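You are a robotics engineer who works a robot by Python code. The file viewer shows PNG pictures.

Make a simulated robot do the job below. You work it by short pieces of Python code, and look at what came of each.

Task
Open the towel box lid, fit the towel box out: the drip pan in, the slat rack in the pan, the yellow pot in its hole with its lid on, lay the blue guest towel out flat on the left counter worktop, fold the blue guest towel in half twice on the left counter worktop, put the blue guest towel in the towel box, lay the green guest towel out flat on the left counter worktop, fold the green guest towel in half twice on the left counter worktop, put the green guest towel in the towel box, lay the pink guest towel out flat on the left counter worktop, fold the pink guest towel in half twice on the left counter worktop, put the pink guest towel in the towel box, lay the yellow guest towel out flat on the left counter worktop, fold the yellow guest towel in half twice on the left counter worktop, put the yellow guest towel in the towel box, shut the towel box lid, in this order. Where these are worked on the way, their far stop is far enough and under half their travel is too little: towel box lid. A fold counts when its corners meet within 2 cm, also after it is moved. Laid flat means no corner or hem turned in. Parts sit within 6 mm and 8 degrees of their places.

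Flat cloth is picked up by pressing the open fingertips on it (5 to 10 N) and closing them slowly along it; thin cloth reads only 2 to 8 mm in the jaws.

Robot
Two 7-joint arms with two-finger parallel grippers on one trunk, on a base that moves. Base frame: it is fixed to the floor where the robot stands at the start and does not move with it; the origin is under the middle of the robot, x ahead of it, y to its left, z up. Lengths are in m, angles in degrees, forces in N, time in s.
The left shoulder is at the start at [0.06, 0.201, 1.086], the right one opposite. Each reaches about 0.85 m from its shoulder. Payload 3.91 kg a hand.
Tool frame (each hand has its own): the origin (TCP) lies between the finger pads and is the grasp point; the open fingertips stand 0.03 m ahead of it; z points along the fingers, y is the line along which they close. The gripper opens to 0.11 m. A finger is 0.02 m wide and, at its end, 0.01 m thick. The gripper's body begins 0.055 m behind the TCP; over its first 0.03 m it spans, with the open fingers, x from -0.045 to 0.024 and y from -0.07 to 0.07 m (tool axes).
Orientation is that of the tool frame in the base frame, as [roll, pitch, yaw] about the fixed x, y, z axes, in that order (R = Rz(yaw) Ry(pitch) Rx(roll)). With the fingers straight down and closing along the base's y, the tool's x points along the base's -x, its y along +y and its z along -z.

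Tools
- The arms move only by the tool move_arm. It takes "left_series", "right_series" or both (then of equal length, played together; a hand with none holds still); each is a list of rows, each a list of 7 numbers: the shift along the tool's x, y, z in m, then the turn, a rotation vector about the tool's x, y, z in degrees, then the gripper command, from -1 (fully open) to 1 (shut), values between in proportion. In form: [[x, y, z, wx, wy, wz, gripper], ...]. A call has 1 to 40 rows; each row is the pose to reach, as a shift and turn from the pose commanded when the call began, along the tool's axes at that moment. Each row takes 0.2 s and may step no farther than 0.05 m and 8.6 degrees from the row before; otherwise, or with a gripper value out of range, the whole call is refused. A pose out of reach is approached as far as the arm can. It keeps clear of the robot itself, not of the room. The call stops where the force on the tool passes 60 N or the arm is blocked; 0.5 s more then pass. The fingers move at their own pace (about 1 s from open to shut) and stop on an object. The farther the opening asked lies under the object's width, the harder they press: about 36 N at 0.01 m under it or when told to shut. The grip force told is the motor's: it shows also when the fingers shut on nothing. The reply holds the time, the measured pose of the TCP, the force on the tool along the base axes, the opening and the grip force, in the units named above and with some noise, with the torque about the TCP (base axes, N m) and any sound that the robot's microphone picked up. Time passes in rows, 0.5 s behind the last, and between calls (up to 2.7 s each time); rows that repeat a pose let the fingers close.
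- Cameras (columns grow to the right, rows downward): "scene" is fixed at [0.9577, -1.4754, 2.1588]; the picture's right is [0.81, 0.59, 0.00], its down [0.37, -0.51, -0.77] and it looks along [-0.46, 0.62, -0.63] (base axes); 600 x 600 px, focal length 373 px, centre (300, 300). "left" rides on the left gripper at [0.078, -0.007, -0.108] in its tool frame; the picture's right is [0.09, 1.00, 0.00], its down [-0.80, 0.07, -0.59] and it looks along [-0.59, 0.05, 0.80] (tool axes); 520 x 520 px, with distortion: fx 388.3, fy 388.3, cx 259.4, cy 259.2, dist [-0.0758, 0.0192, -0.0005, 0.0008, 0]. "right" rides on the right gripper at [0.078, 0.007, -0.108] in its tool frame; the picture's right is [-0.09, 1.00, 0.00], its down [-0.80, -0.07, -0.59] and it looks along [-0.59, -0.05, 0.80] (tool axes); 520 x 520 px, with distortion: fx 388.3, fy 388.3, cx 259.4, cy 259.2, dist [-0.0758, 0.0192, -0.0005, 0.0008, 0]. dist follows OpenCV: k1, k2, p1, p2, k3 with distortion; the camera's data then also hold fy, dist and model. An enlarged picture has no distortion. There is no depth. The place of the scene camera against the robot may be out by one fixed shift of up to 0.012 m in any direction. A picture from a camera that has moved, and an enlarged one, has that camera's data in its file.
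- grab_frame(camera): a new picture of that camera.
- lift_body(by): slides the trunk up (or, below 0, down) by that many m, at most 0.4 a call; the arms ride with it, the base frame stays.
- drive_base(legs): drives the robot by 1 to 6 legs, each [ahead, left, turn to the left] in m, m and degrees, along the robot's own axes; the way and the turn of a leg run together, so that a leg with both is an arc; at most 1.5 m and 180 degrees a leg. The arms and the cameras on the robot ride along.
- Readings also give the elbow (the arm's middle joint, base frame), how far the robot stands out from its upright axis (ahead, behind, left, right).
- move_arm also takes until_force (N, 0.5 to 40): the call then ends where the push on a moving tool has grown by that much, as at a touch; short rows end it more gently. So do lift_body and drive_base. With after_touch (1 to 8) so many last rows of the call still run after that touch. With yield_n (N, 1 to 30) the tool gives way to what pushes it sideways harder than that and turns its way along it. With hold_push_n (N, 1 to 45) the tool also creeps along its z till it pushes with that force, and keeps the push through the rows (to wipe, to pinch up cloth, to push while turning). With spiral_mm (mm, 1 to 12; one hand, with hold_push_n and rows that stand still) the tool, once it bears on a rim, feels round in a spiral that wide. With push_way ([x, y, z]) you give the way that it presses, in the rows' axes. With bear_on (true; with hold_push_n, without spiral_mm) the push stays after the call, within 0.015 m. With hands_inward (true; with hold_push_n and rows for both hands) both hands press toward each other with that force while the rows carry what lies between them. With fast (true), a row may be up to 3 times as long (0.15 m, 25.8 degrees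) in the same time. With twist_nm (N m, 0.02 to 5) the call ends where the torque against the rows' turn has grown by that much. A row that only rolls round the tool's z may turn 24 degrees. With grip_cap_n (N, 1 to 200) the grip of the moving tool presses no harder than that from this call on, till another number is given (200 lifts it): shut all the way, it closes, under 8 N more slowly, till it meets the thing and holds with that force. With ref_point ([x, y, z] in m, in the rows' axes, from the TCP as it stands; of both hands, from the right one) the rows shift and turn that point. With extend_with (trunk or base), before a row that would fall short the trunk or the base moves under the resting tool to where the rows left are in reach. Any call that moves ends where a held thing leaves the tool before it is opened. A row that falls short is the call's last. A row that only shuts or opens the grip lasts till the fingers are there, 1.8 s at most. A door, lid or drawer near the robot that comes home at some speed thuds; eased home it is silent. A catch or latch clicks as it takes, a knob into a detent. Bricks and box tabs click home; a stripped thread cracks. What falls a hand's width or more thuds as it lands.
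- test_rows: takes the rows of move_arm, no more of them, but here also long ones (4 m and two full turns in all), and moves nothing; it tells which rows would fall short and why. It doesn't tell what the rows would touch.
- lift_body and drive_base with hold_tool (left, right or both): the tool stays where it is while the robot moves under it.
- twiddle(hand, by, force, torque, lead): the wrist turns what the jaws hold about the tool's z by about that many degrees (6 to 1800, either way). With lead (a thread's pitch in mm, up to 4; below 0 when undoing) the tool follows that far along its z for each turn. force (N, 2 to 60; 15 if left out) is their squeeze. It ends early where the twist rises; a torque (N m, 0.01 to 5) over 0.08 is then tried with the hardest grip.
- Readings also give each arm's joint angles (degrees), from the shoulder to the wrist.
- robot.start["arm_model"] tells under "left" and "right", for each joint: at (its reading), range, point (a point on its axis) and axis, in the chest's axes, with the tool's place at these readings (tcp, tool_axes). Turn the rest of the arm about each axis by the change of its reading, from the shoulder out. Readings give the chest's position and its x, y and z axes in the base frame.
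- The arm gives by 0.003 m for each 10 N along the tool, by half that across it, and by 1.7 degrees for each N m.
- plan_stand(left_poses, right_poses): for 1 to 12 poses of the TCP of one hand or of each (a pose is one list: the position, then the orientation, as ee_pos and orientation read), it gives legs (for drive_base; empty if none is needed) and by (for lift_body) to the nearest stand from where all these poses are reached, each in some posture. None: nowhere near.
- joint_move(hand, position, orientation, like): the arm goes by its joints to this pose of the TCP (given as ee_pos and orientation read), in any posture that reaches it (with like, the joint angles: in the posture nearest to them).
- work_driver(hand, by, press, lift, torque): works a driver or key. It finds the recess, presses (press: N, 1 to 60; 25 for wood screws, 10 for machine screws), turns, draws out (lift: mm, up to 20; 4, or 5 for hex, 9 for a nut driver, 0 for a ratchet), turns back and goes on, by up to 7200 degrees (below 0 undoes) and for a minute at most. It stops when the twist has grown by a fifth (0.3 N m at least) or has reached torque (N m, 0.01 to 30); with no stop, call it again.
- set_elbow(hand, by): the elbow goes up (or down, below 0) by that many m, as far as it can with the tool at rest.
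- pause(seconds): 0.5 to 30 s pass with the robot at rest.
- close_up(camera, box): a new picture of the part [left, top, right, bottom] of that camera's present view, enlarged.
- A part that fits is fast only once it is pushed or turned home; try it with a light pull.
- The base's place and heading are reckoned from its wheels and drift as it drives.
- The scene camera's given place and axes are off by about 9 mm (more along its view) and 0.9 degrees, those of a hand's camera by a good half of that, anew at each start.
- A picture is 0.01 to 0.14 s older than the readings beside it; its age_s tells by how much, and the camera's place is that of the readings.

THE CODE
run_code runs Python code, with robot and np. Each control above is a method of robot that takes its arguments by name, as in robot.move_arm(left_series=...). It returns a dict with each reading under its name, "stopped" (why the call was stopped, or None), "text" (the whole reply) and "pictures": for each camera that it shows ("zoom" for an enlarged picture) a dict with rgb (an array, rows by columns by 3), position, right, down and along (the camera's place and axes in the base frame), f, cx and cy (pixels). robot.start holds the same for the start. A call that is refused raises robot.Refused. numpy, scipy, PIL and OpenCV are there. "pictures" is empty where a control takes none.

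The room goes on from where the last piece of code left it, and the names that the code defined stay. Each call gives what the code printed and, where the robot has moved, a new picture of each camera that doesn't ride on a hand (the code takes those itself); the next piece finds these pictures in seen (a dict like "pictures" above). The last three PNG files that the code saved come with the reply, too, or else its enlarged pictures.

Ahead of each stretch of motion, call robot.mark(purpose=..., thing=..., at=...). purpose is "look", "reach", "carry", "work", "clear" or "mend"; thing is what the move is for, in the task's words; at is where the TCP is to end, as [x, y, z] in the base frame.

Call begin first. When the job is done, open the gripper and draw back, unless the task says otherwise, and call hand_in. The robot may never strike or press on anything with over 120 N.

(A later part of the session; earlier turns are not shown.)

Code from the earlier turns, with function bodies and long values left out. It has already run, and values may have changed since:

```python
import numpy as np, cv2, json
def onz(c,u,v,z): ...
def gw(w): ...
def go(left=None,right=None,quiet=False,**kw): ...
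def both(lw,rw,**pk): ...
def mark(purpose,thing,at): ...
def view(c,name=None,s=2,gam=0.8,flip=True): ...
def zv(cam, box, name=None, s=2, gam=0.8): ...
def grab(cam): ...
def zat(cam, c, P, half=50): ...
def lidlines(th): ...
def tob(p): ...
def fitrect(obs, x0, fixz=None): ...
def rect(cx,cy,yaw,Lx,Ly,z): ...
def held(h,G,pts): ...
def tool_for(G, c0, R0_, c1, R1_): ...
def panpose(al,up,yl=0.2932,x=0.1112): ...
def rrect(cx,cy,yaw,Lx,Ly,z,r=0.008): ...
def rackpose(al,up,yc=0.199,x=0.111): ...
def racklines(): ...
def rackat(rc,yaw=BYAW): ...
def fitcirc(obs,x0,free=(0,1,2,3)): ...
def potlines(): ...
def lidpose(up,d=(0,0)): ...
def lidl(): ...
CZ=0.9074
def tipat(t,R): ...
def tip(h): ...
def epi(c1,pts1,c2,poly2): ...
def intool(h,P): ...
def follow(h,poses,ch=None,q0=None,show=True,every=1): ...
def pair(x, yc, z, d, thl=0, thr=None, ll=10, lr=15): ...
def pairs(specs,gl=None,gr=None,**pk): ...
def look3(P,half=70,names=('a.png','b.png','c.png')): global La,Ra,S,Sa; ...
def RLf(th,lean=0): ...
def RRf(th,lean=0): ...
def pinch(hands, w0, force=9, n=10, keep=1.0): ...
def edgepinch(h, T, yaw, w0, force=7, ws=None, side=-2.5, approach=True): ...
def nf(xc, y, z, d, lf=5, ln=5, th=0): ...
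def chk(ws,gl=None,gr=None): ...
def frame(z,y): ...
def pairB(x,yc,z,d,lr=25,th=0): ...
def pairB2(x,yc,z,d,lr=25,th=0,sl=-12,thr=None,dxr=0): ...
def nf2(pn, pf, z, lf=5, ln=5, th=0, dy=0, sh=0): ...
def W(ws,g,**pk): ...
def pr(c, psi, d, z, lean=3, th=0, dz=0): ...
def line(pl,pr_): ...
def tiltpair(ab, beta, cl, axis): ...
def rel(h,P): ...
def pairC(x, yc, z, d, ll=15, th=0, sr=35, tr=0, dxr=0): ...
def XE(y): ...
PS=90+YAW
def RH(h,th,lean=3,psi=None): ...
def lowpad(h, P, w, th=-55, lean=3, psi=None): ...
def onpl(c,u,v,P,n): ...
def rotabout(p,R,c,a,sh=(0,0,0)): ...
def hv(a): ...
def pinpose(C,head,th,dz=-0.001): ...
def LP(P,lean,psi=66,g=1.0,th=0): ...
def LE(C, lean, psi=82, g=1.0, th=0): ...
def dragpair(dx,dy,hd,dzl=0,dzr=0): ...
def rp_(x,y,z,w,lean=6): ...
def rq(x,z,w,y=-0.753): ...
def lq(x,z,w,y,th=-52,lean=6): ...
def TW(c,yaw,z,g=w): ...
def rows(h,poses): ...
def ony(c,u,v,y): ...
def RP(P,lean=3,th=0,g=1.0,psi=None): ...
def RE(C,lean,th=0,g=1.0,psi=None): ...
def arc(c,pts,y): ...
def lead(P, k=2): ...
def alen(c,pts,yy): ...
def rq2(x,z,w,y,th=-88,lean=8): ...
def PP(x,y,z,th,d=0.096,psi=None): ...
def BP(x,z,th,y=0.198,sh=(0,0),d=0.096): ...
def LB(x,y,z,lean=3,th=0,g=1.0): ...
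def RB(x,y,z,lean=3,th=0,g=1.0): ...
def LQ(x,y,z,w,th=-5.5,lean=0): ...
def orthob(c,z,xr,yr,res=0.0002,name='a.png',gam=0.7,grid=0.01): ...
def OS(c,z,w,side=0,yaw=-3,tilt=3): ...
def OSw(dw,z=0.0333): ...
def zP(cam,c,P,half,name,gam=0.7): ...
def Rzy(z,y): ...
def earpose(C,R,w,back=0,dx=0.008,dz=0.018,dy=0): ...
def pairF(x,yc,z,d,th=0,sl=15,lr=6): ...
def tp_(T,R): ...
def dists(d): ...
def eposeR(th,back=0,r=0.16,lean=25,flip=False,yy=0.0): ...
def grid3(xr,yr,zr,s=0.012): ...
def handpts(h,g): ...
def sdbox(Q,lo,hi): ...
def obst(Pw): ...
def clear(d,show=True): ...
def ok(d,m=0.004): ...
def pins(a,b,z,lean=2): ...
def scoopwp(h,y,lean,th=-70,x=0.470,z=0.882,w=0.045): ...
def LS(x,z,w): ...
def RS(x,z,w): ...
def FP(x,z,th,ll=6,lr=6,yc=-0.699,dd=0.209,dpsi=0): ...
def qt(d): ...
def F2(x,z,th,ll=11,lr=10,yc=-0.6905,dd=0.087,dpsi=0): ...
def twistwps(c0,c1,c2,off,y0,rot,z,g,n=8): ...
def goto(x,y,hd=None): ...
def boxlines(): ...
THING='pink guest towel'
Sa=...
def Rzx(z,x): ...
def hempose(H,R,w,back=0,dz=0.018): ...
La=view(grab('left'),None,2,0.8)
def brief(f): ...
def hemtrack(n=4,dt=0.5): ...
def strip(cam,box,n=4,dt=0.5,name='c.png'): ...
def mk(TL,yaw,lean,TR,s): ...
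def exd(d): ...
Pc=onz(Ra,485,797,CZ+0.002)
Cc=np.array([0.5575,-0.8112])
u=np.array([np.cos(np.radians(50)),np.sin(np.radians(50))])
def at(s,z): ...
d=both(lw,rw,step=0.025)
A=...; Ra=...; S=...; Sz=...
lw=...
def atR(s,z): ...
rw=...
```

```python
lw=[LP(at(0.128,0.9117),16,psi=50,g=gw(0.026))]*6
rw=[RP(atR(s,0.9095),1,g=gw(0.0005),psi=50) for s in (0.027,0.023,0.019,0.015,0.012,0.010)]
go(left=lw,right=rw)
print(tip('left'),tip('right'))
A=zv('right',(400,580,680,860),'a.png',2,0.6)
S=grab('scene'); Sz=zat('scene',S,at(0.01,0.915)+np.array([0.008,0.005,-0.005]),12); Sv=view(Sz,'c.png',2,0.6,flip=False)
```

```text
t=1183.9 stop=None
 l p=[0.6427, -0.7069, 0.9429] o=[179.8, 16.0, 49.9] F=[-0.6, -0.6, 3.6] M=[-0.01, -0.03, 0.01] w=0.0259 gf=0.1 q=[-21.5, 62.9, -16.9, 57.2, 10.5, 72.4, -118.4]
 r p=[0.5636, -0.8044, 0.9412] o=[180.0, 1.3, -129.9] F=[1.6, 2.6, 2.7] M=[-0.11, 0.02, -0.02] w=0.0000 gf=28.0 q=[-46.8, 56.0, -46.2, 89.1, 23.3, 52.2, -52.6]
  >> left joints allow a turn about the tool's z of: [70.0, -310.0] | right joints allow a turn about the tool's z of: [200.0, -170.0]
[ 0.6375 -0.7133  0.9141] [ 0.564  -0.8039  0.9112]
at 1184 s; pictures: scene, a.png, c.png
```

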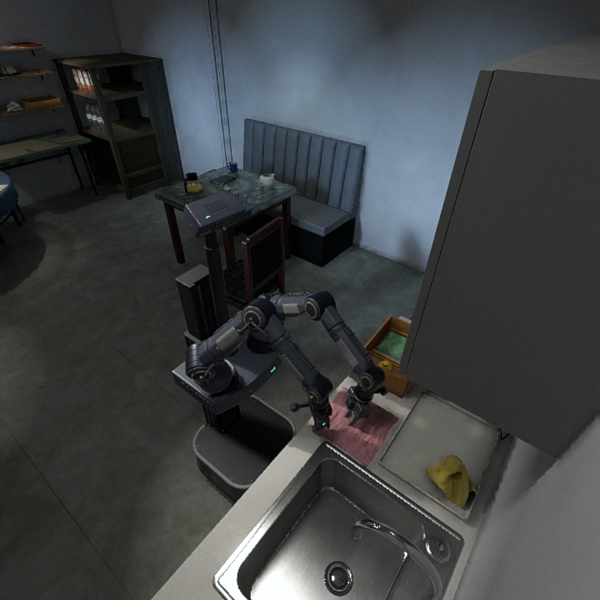

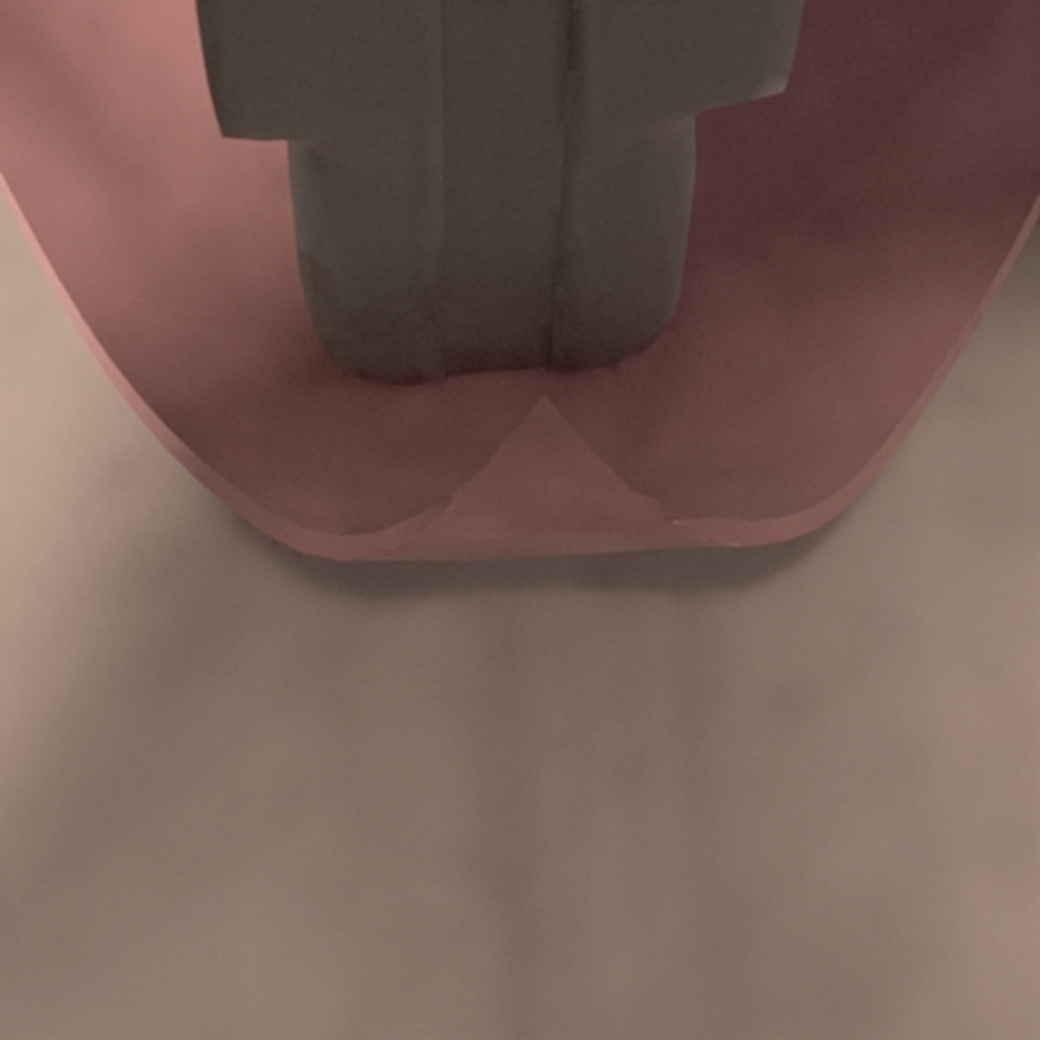

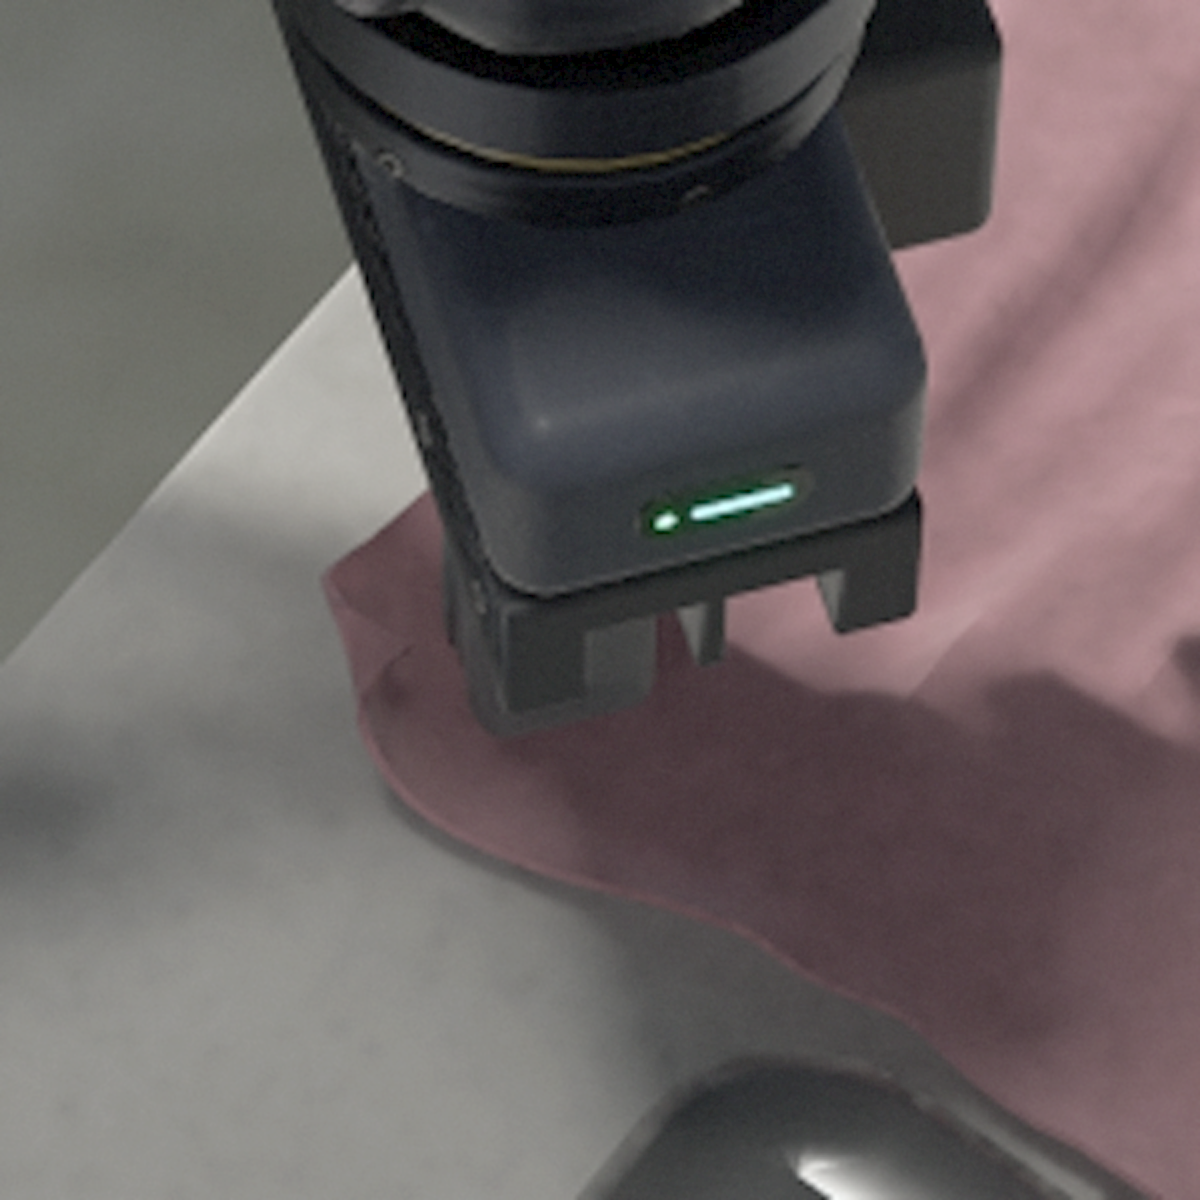

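```python
rw=[RP(atR(s,z),1,g=gw(0.0005),psi=50) for s,z in ((0.009,0.9103),(0.007,0.9107),(0.004,0.9108),(0.001,0.9108))]
go(right=rw)
print(tip('left'),tip('right'))
A=zv('right',(400,580,680,860),'a.png',2,0.6)
S=grab('scene'); Sz=zat('scene',S,at(0.0,0.915)+np.array([0.008,0.005,-0.005]),12); Sv=view(Sz,'c.png',2,0.6,flip=False)
```

```text
t=1185.1 stop=None
 r p=[0.5573, -0.8119, 0.9415] o=[179.9, 1.2, -130.0] F=[0.3, 0.6, 0.7] M=[-0.09, 0.09, -0.02] w=0.0000 gf=27.9 q=[-46.8, 54.9, -46.4, 91.0, 22.9, 51.4, -53.3]
  >> right joints allow a turn about the tool's z of: [210.0, -170.0]
[ 0.6377 -0.7131  0.914 ] [ 0.5577 -0.8114  0.9115]
at 1185 s; pictures: scene, a.png, c.png
```

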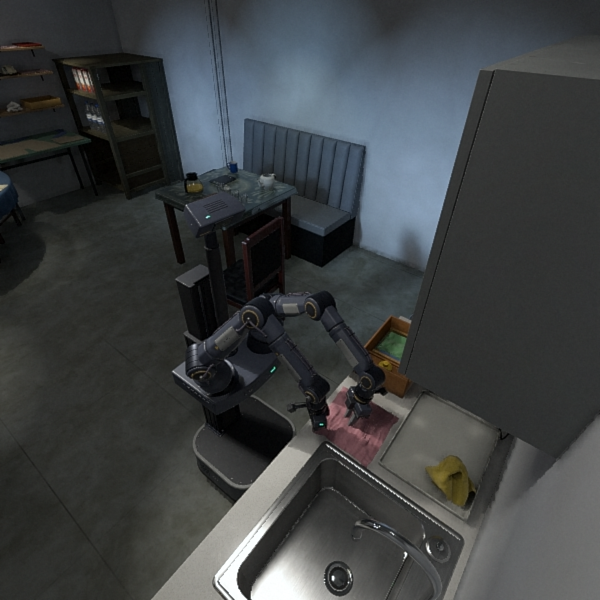

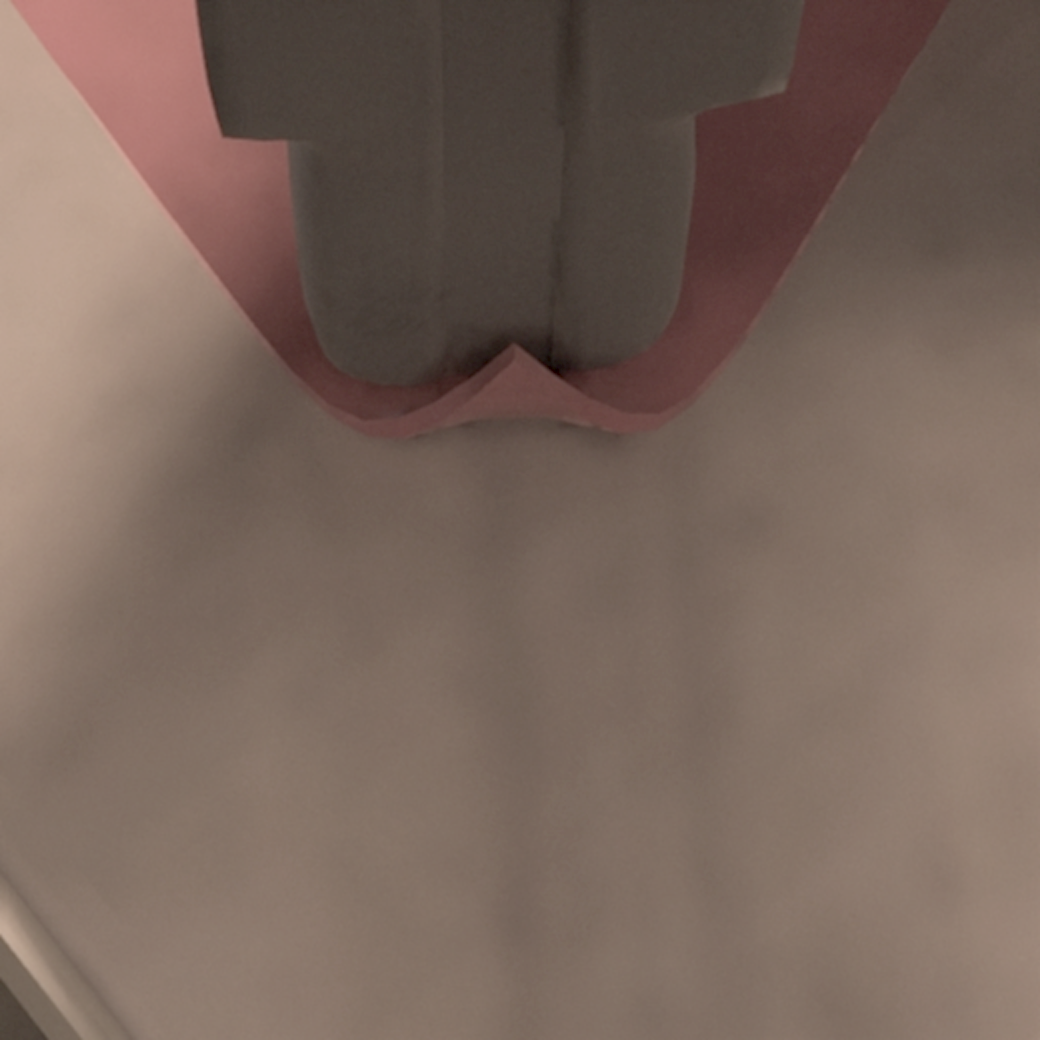

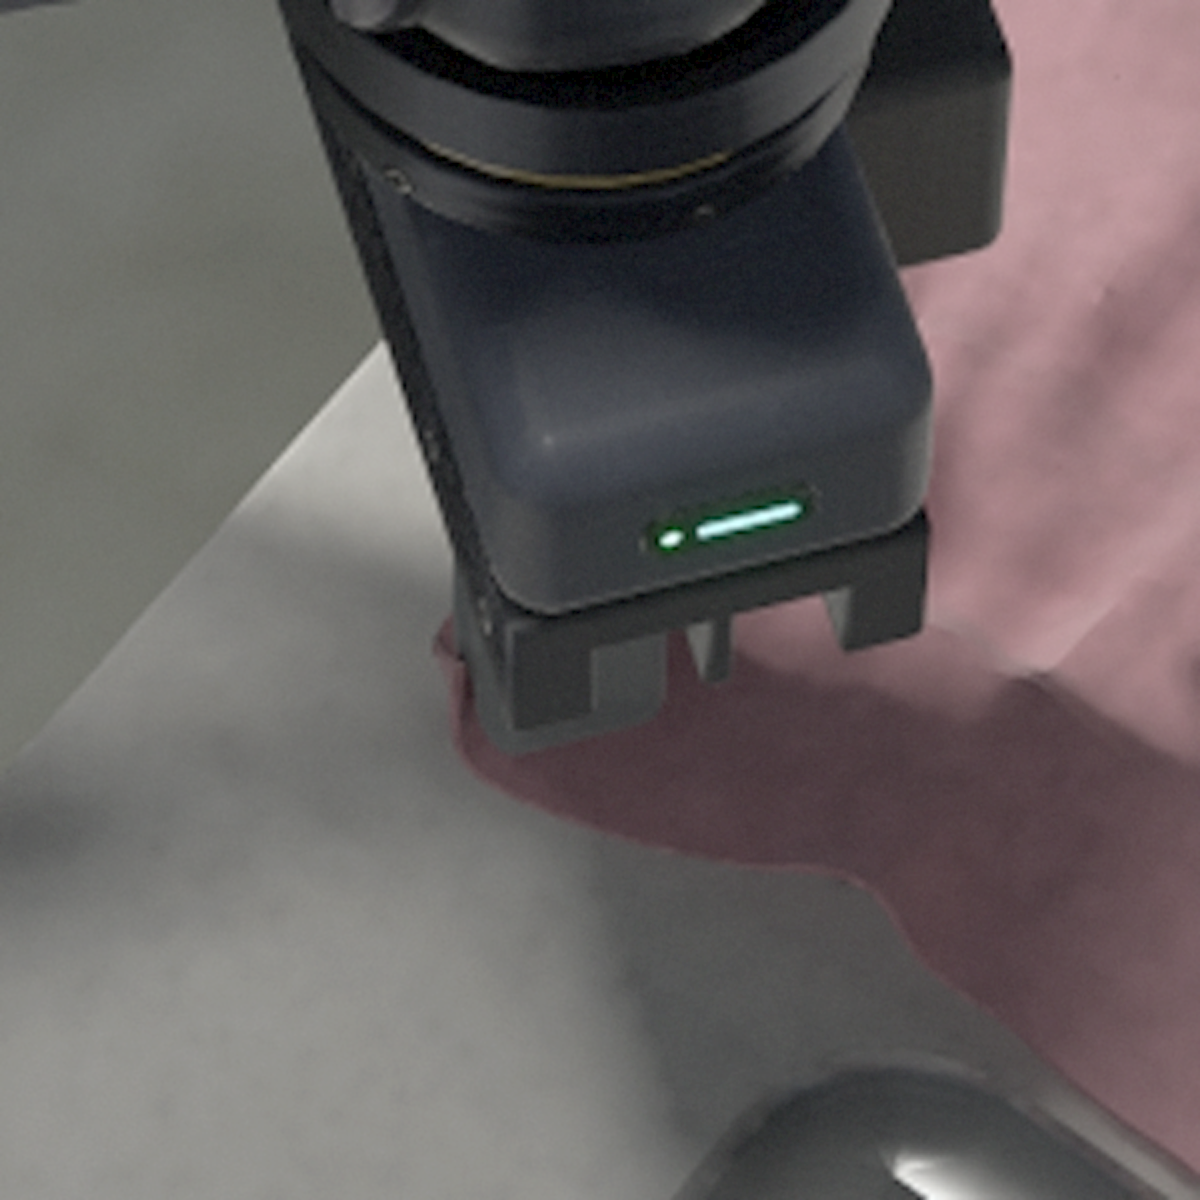

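```python
rw=[RP(atR(s,z),1,g=gw(0.0005),psi=50) for s,z in ((-0.003,0.9107),(-0.007,0.9106),(-0.011,0.9105),(-0.013,0.9105))]
go(right=rw)
print(tip('left'),tip('right'))
A=zv('right',(400,580,680,860),'a.png',2,0.6)
S=grab('scene'); Sz=zat('scene',S,at(0.0,0.915)+np.array([0.008,0.005,-0.005]),12); Sv=view(Sz,'c.png',2,0.6,flip=False)
```

```text
t=1186.1 stop=None
 r p=[0.5482, -0.8227, 0.9414] o=[179.9, 1.3, -129.9] F=[0.3, 1.3, 0.5] M=[-0.14, 0.05, -0.02] w=0.0000 gf=28.3 q=[-46.8, 53.2, -46.6, 93.8, 22.3, 49.9, -54.5]
  >> right joints allow a turn about the tool's z of: [210.0, -170.0]
[ 0.6377 -0.7131  0.914 ] [ 0.5486 -0.8221  0.9114]
at 1186 s; pictures: scene, a.png, c.png
```

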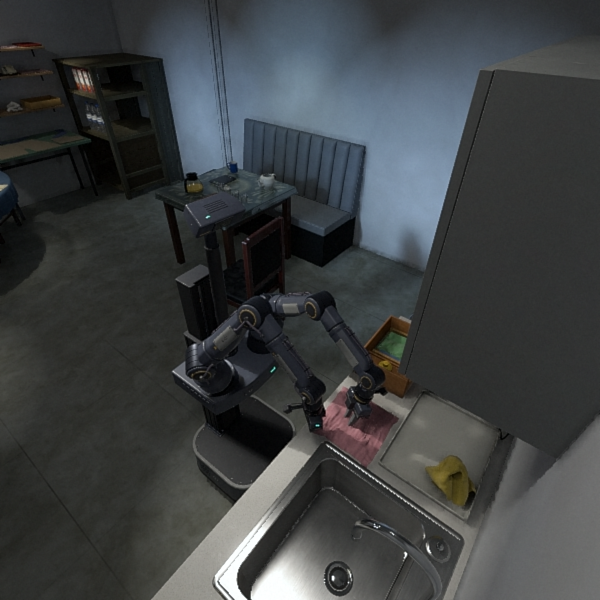

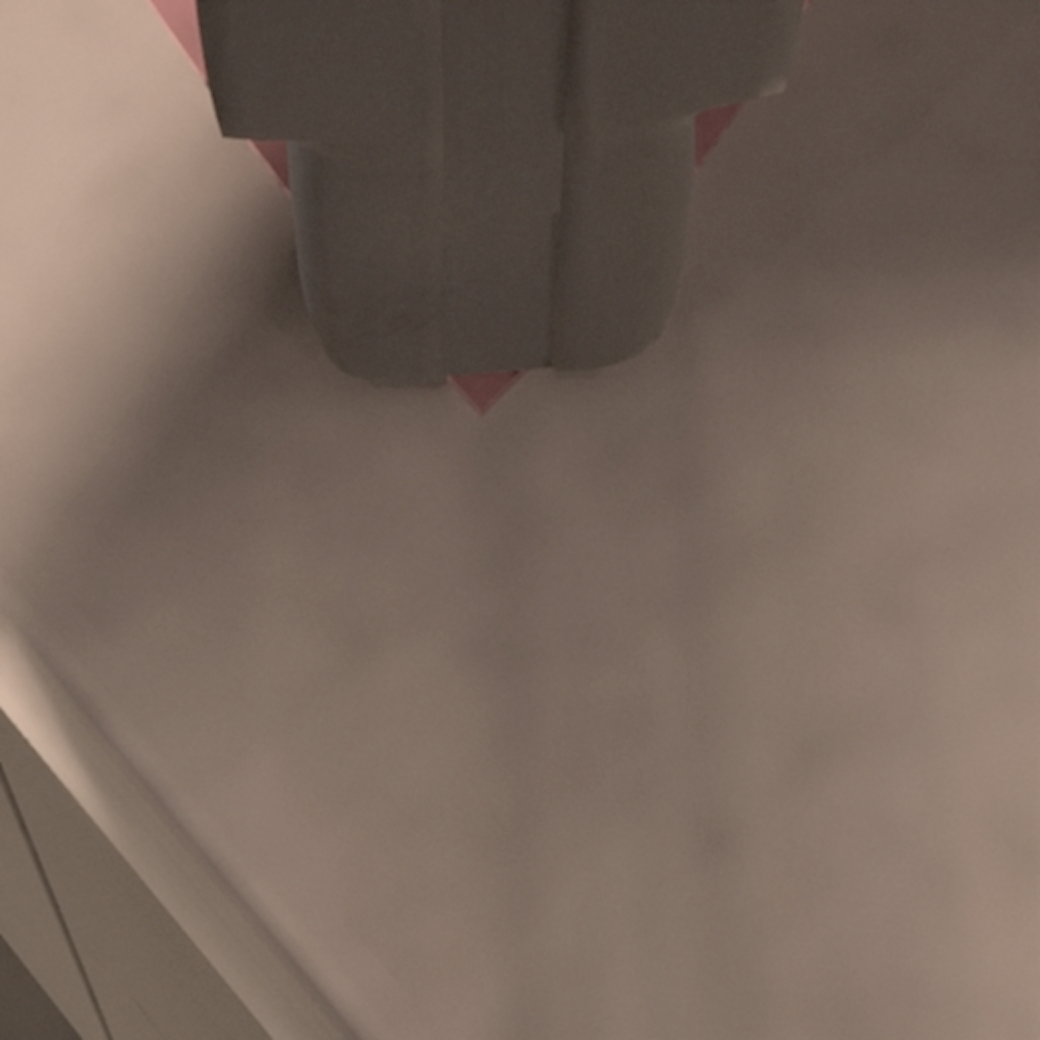

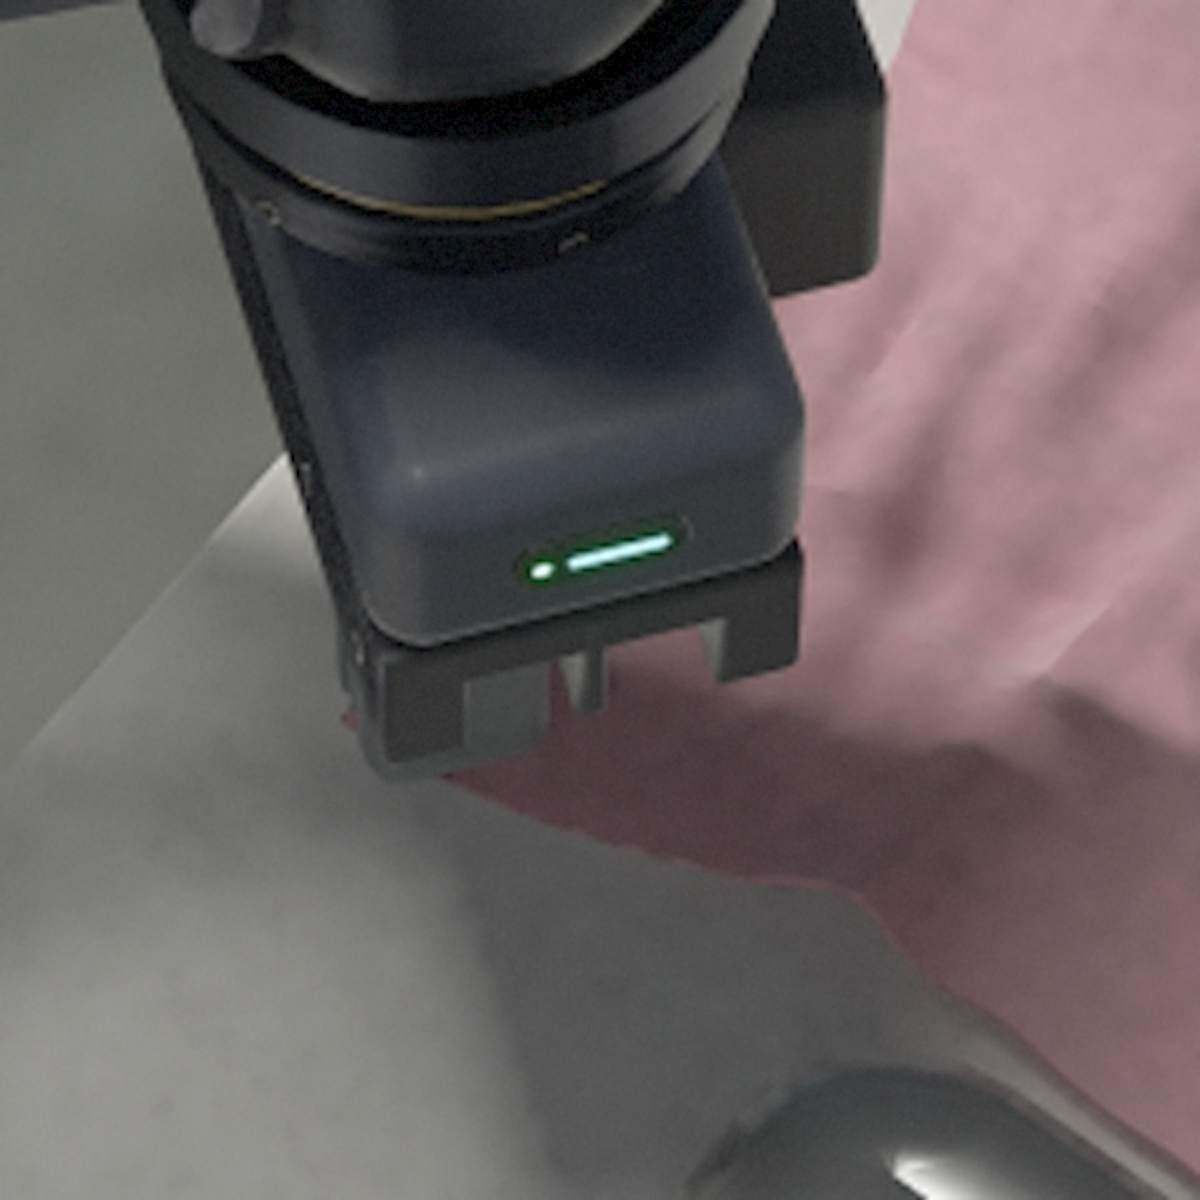

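```python
rw=[RP(atR(s,z),1,g=gw(0.0005),psi=50) for s,z in ((-0.0135,0.9094),(-0.0135,0.9085),(-0.0135,0.9085),(-0.0135,0.9085))]
go(right=rw)
lw=[LP(at(0.128,0.93),16,psi=50,g=gw(0.026)),LP([0.615,-0.665,0.975],8,psi=70,g=gw(0.026)),LP([0.595,-0.63,0.985],2,psi=PS,g=gw(0.026))]
rw=[RP(atR(-0.0135,0.93),1,g=gw(0.0005),psi=50),RP([0.565,-0.805,0.975],2,g=gw(0.026),psi=70),RP([0.585,-0.785,0.985],2,g=gw(0.026),psi=PS)]
d=both(lw,rw,step=0.025)
if ok(d):
    mark('clear',THING,rw[-1][0])
    go(**d)
    look3(np.array([0.65,-0.71,0.92]),55)
    A=zv('right',(300,700,620,1020),'b.png',2,0.7)
```

```text
t=1187.0 stop=None
 r p=[0.5483, -0.823, 0.941] o=[-180.0, 1.3, -130.0] F=[0.4, 0.8, 3.9] M=[-0.15, 0.07, -0.01] w=0.0000 gf=28.0 q=[-46.7, 53.2, -46.6, 93.7, 22.3, 49.8, -54.5]
  >> right joints allow a turn about the tool's z of: [210.0, -170.0]
clearance mm: l fingers-counter 17 (row 0), r fingers-counter 15 (row 0)
every row is in reach
t=1189.5 stop=None
 l p=[0.5934, -0.629, 1.0161] o=[-179.9, 2.0, 87.5] F=[-0.1, 0.1, 0.6] M=[-0.02, -0.02, 0.01] w=0.0259 gf=0.1 q=[-36.9, 44.9, -35.3, 80.9, 7.1, 63.3, -84.3]
 r p=[0.5829, -0.7858, 1.0161] o=[179.9, 1.9, -92.4] F=[0.4, 1.0, -0.1] M=[-0.15, 0.07, -0.01] w=0.0259 gf=0.0 q=[-44.2, 49.7, -39.1, 78.6, 12.5, 64.5, -80.3]
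  >> left joints allow a turn about the tool's z of: [110.0, -290.0] | right joints allow a turn about the tool's z of: [280.0, -120.0]
at 1190 s; pictures: scene, a.png, c.png, b.png
```

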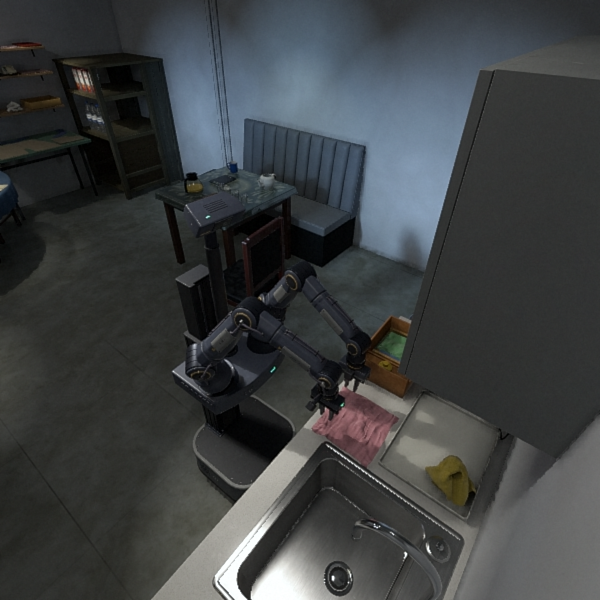

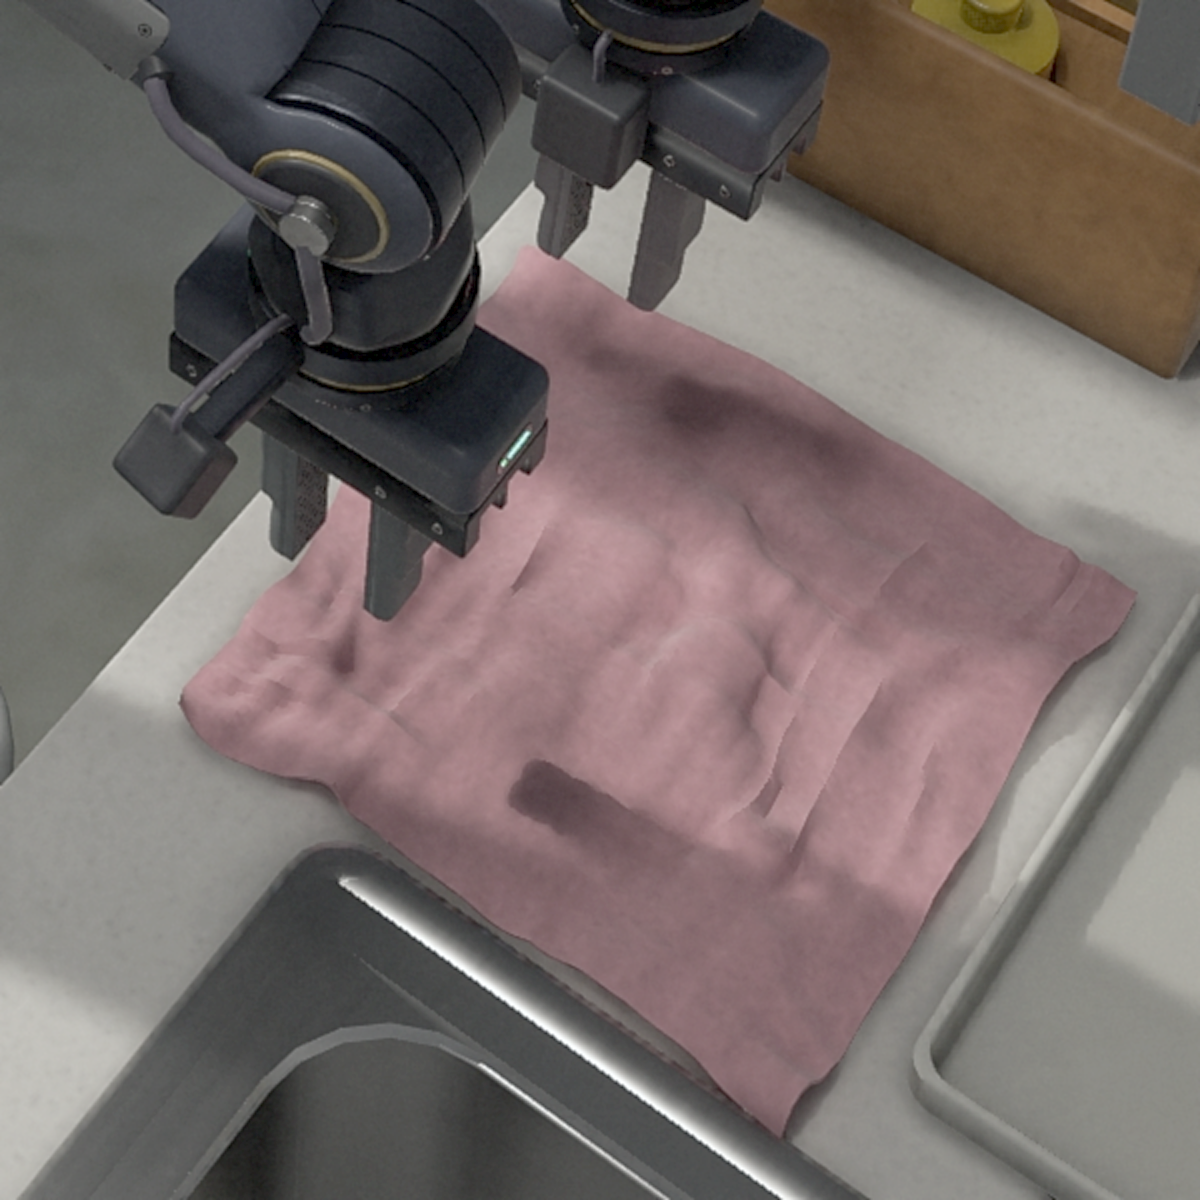

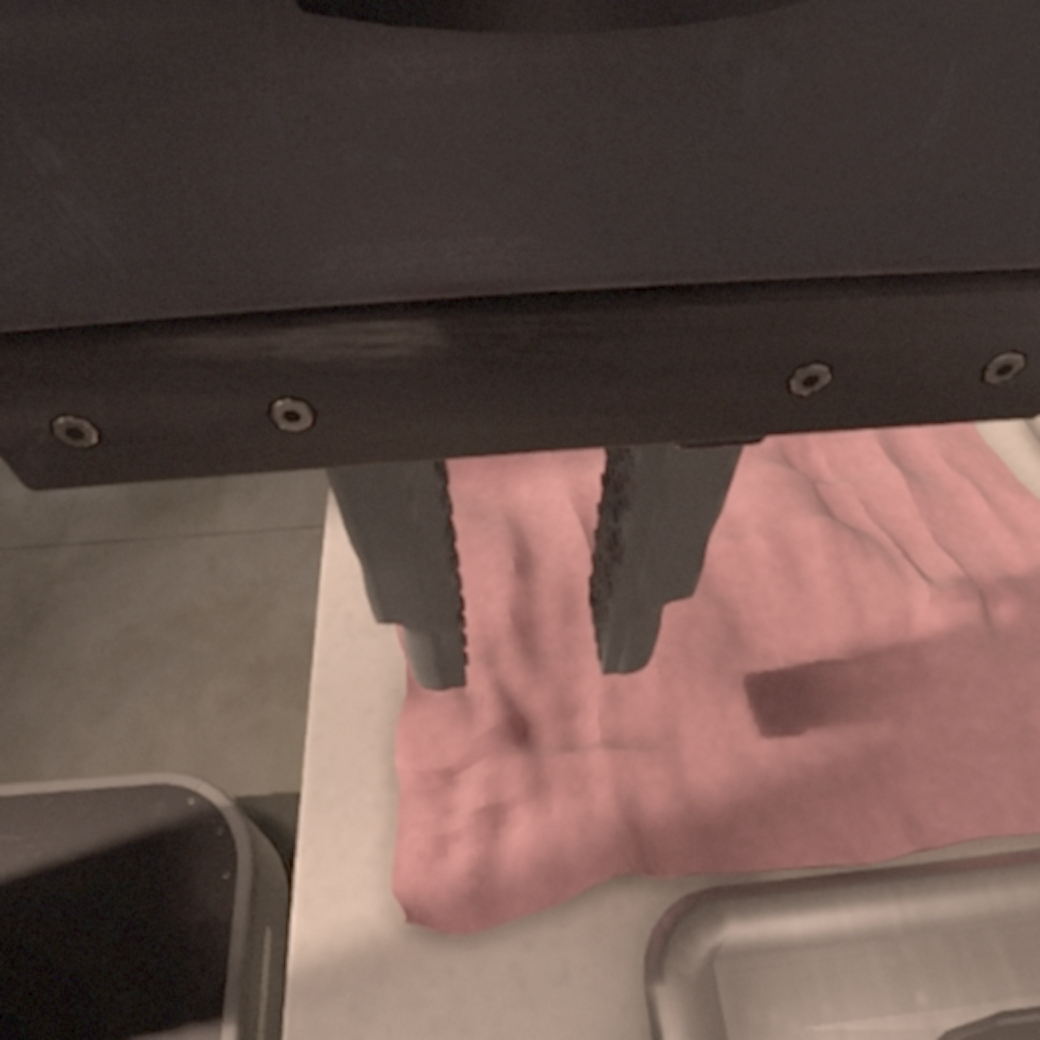

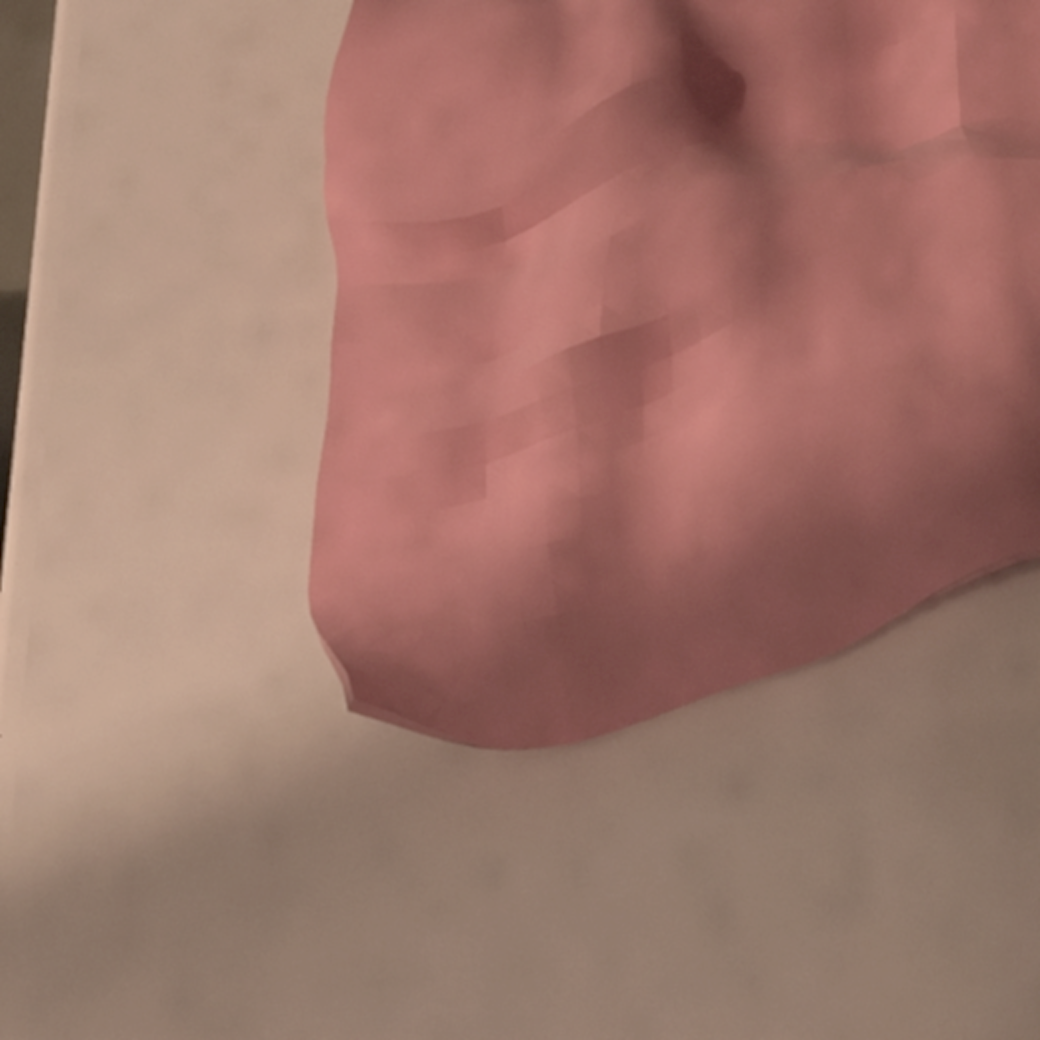

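```python
Pc=onz(A,349,710,CZ+0.005)
Sz=zat('scene',S,Pc+np.array([0.018,0.015,-0.005]),10); Sv=view(Sz,'c.png',2,0.7,flip=False)
B=zv('left',(480,720,800,1040),'b.png',2,0.7)
view(grab('left'),'a.png',2,0.9)
for z in (0.909,0.913,0.917,0.921,0.925):
    print(z,onz(A,349,710,z),onz(Sa,181,703,z-0.005))
print('notch',onz(Ra,615,875,0.912),onz(Sa,335,787,0.912-0.005))
print('sinkcorner',onz(Ra,665,915,CZ),onz(Sa,305,855,CZ-0.005))
```

```text
0.909 [ 0.5454 -0.8189  0.909 ] [ 0.5501 -0.8191  0.904 ]
0.913 [ 0.5458 -0.8198  0.913 ] [ 0.5514 -0.8212  0.908 ]
0.917 [ 0.5463 -0.8206  0.917 ] [ 0.5527 -0.8233  0.912 ]
0.921 [ 0.5468 -0.8214  0.921 ] [ 0.554  -0.8254  0.916 ]
0.925 [ 0.5473 -0.8222  0.925 ] [ 0.5553 -0.8275  0.92  ]
notch [ 0.6015 -0.8157  0.912 ] [ 0.6102 -0.8157  0.907 ]
sinkcorner [ 0.6131 -0.8265  0.9074] [ 0.6143 -0.8397  0.9024]
at 1190 s; pictures: c.png, b.png, a.png
```

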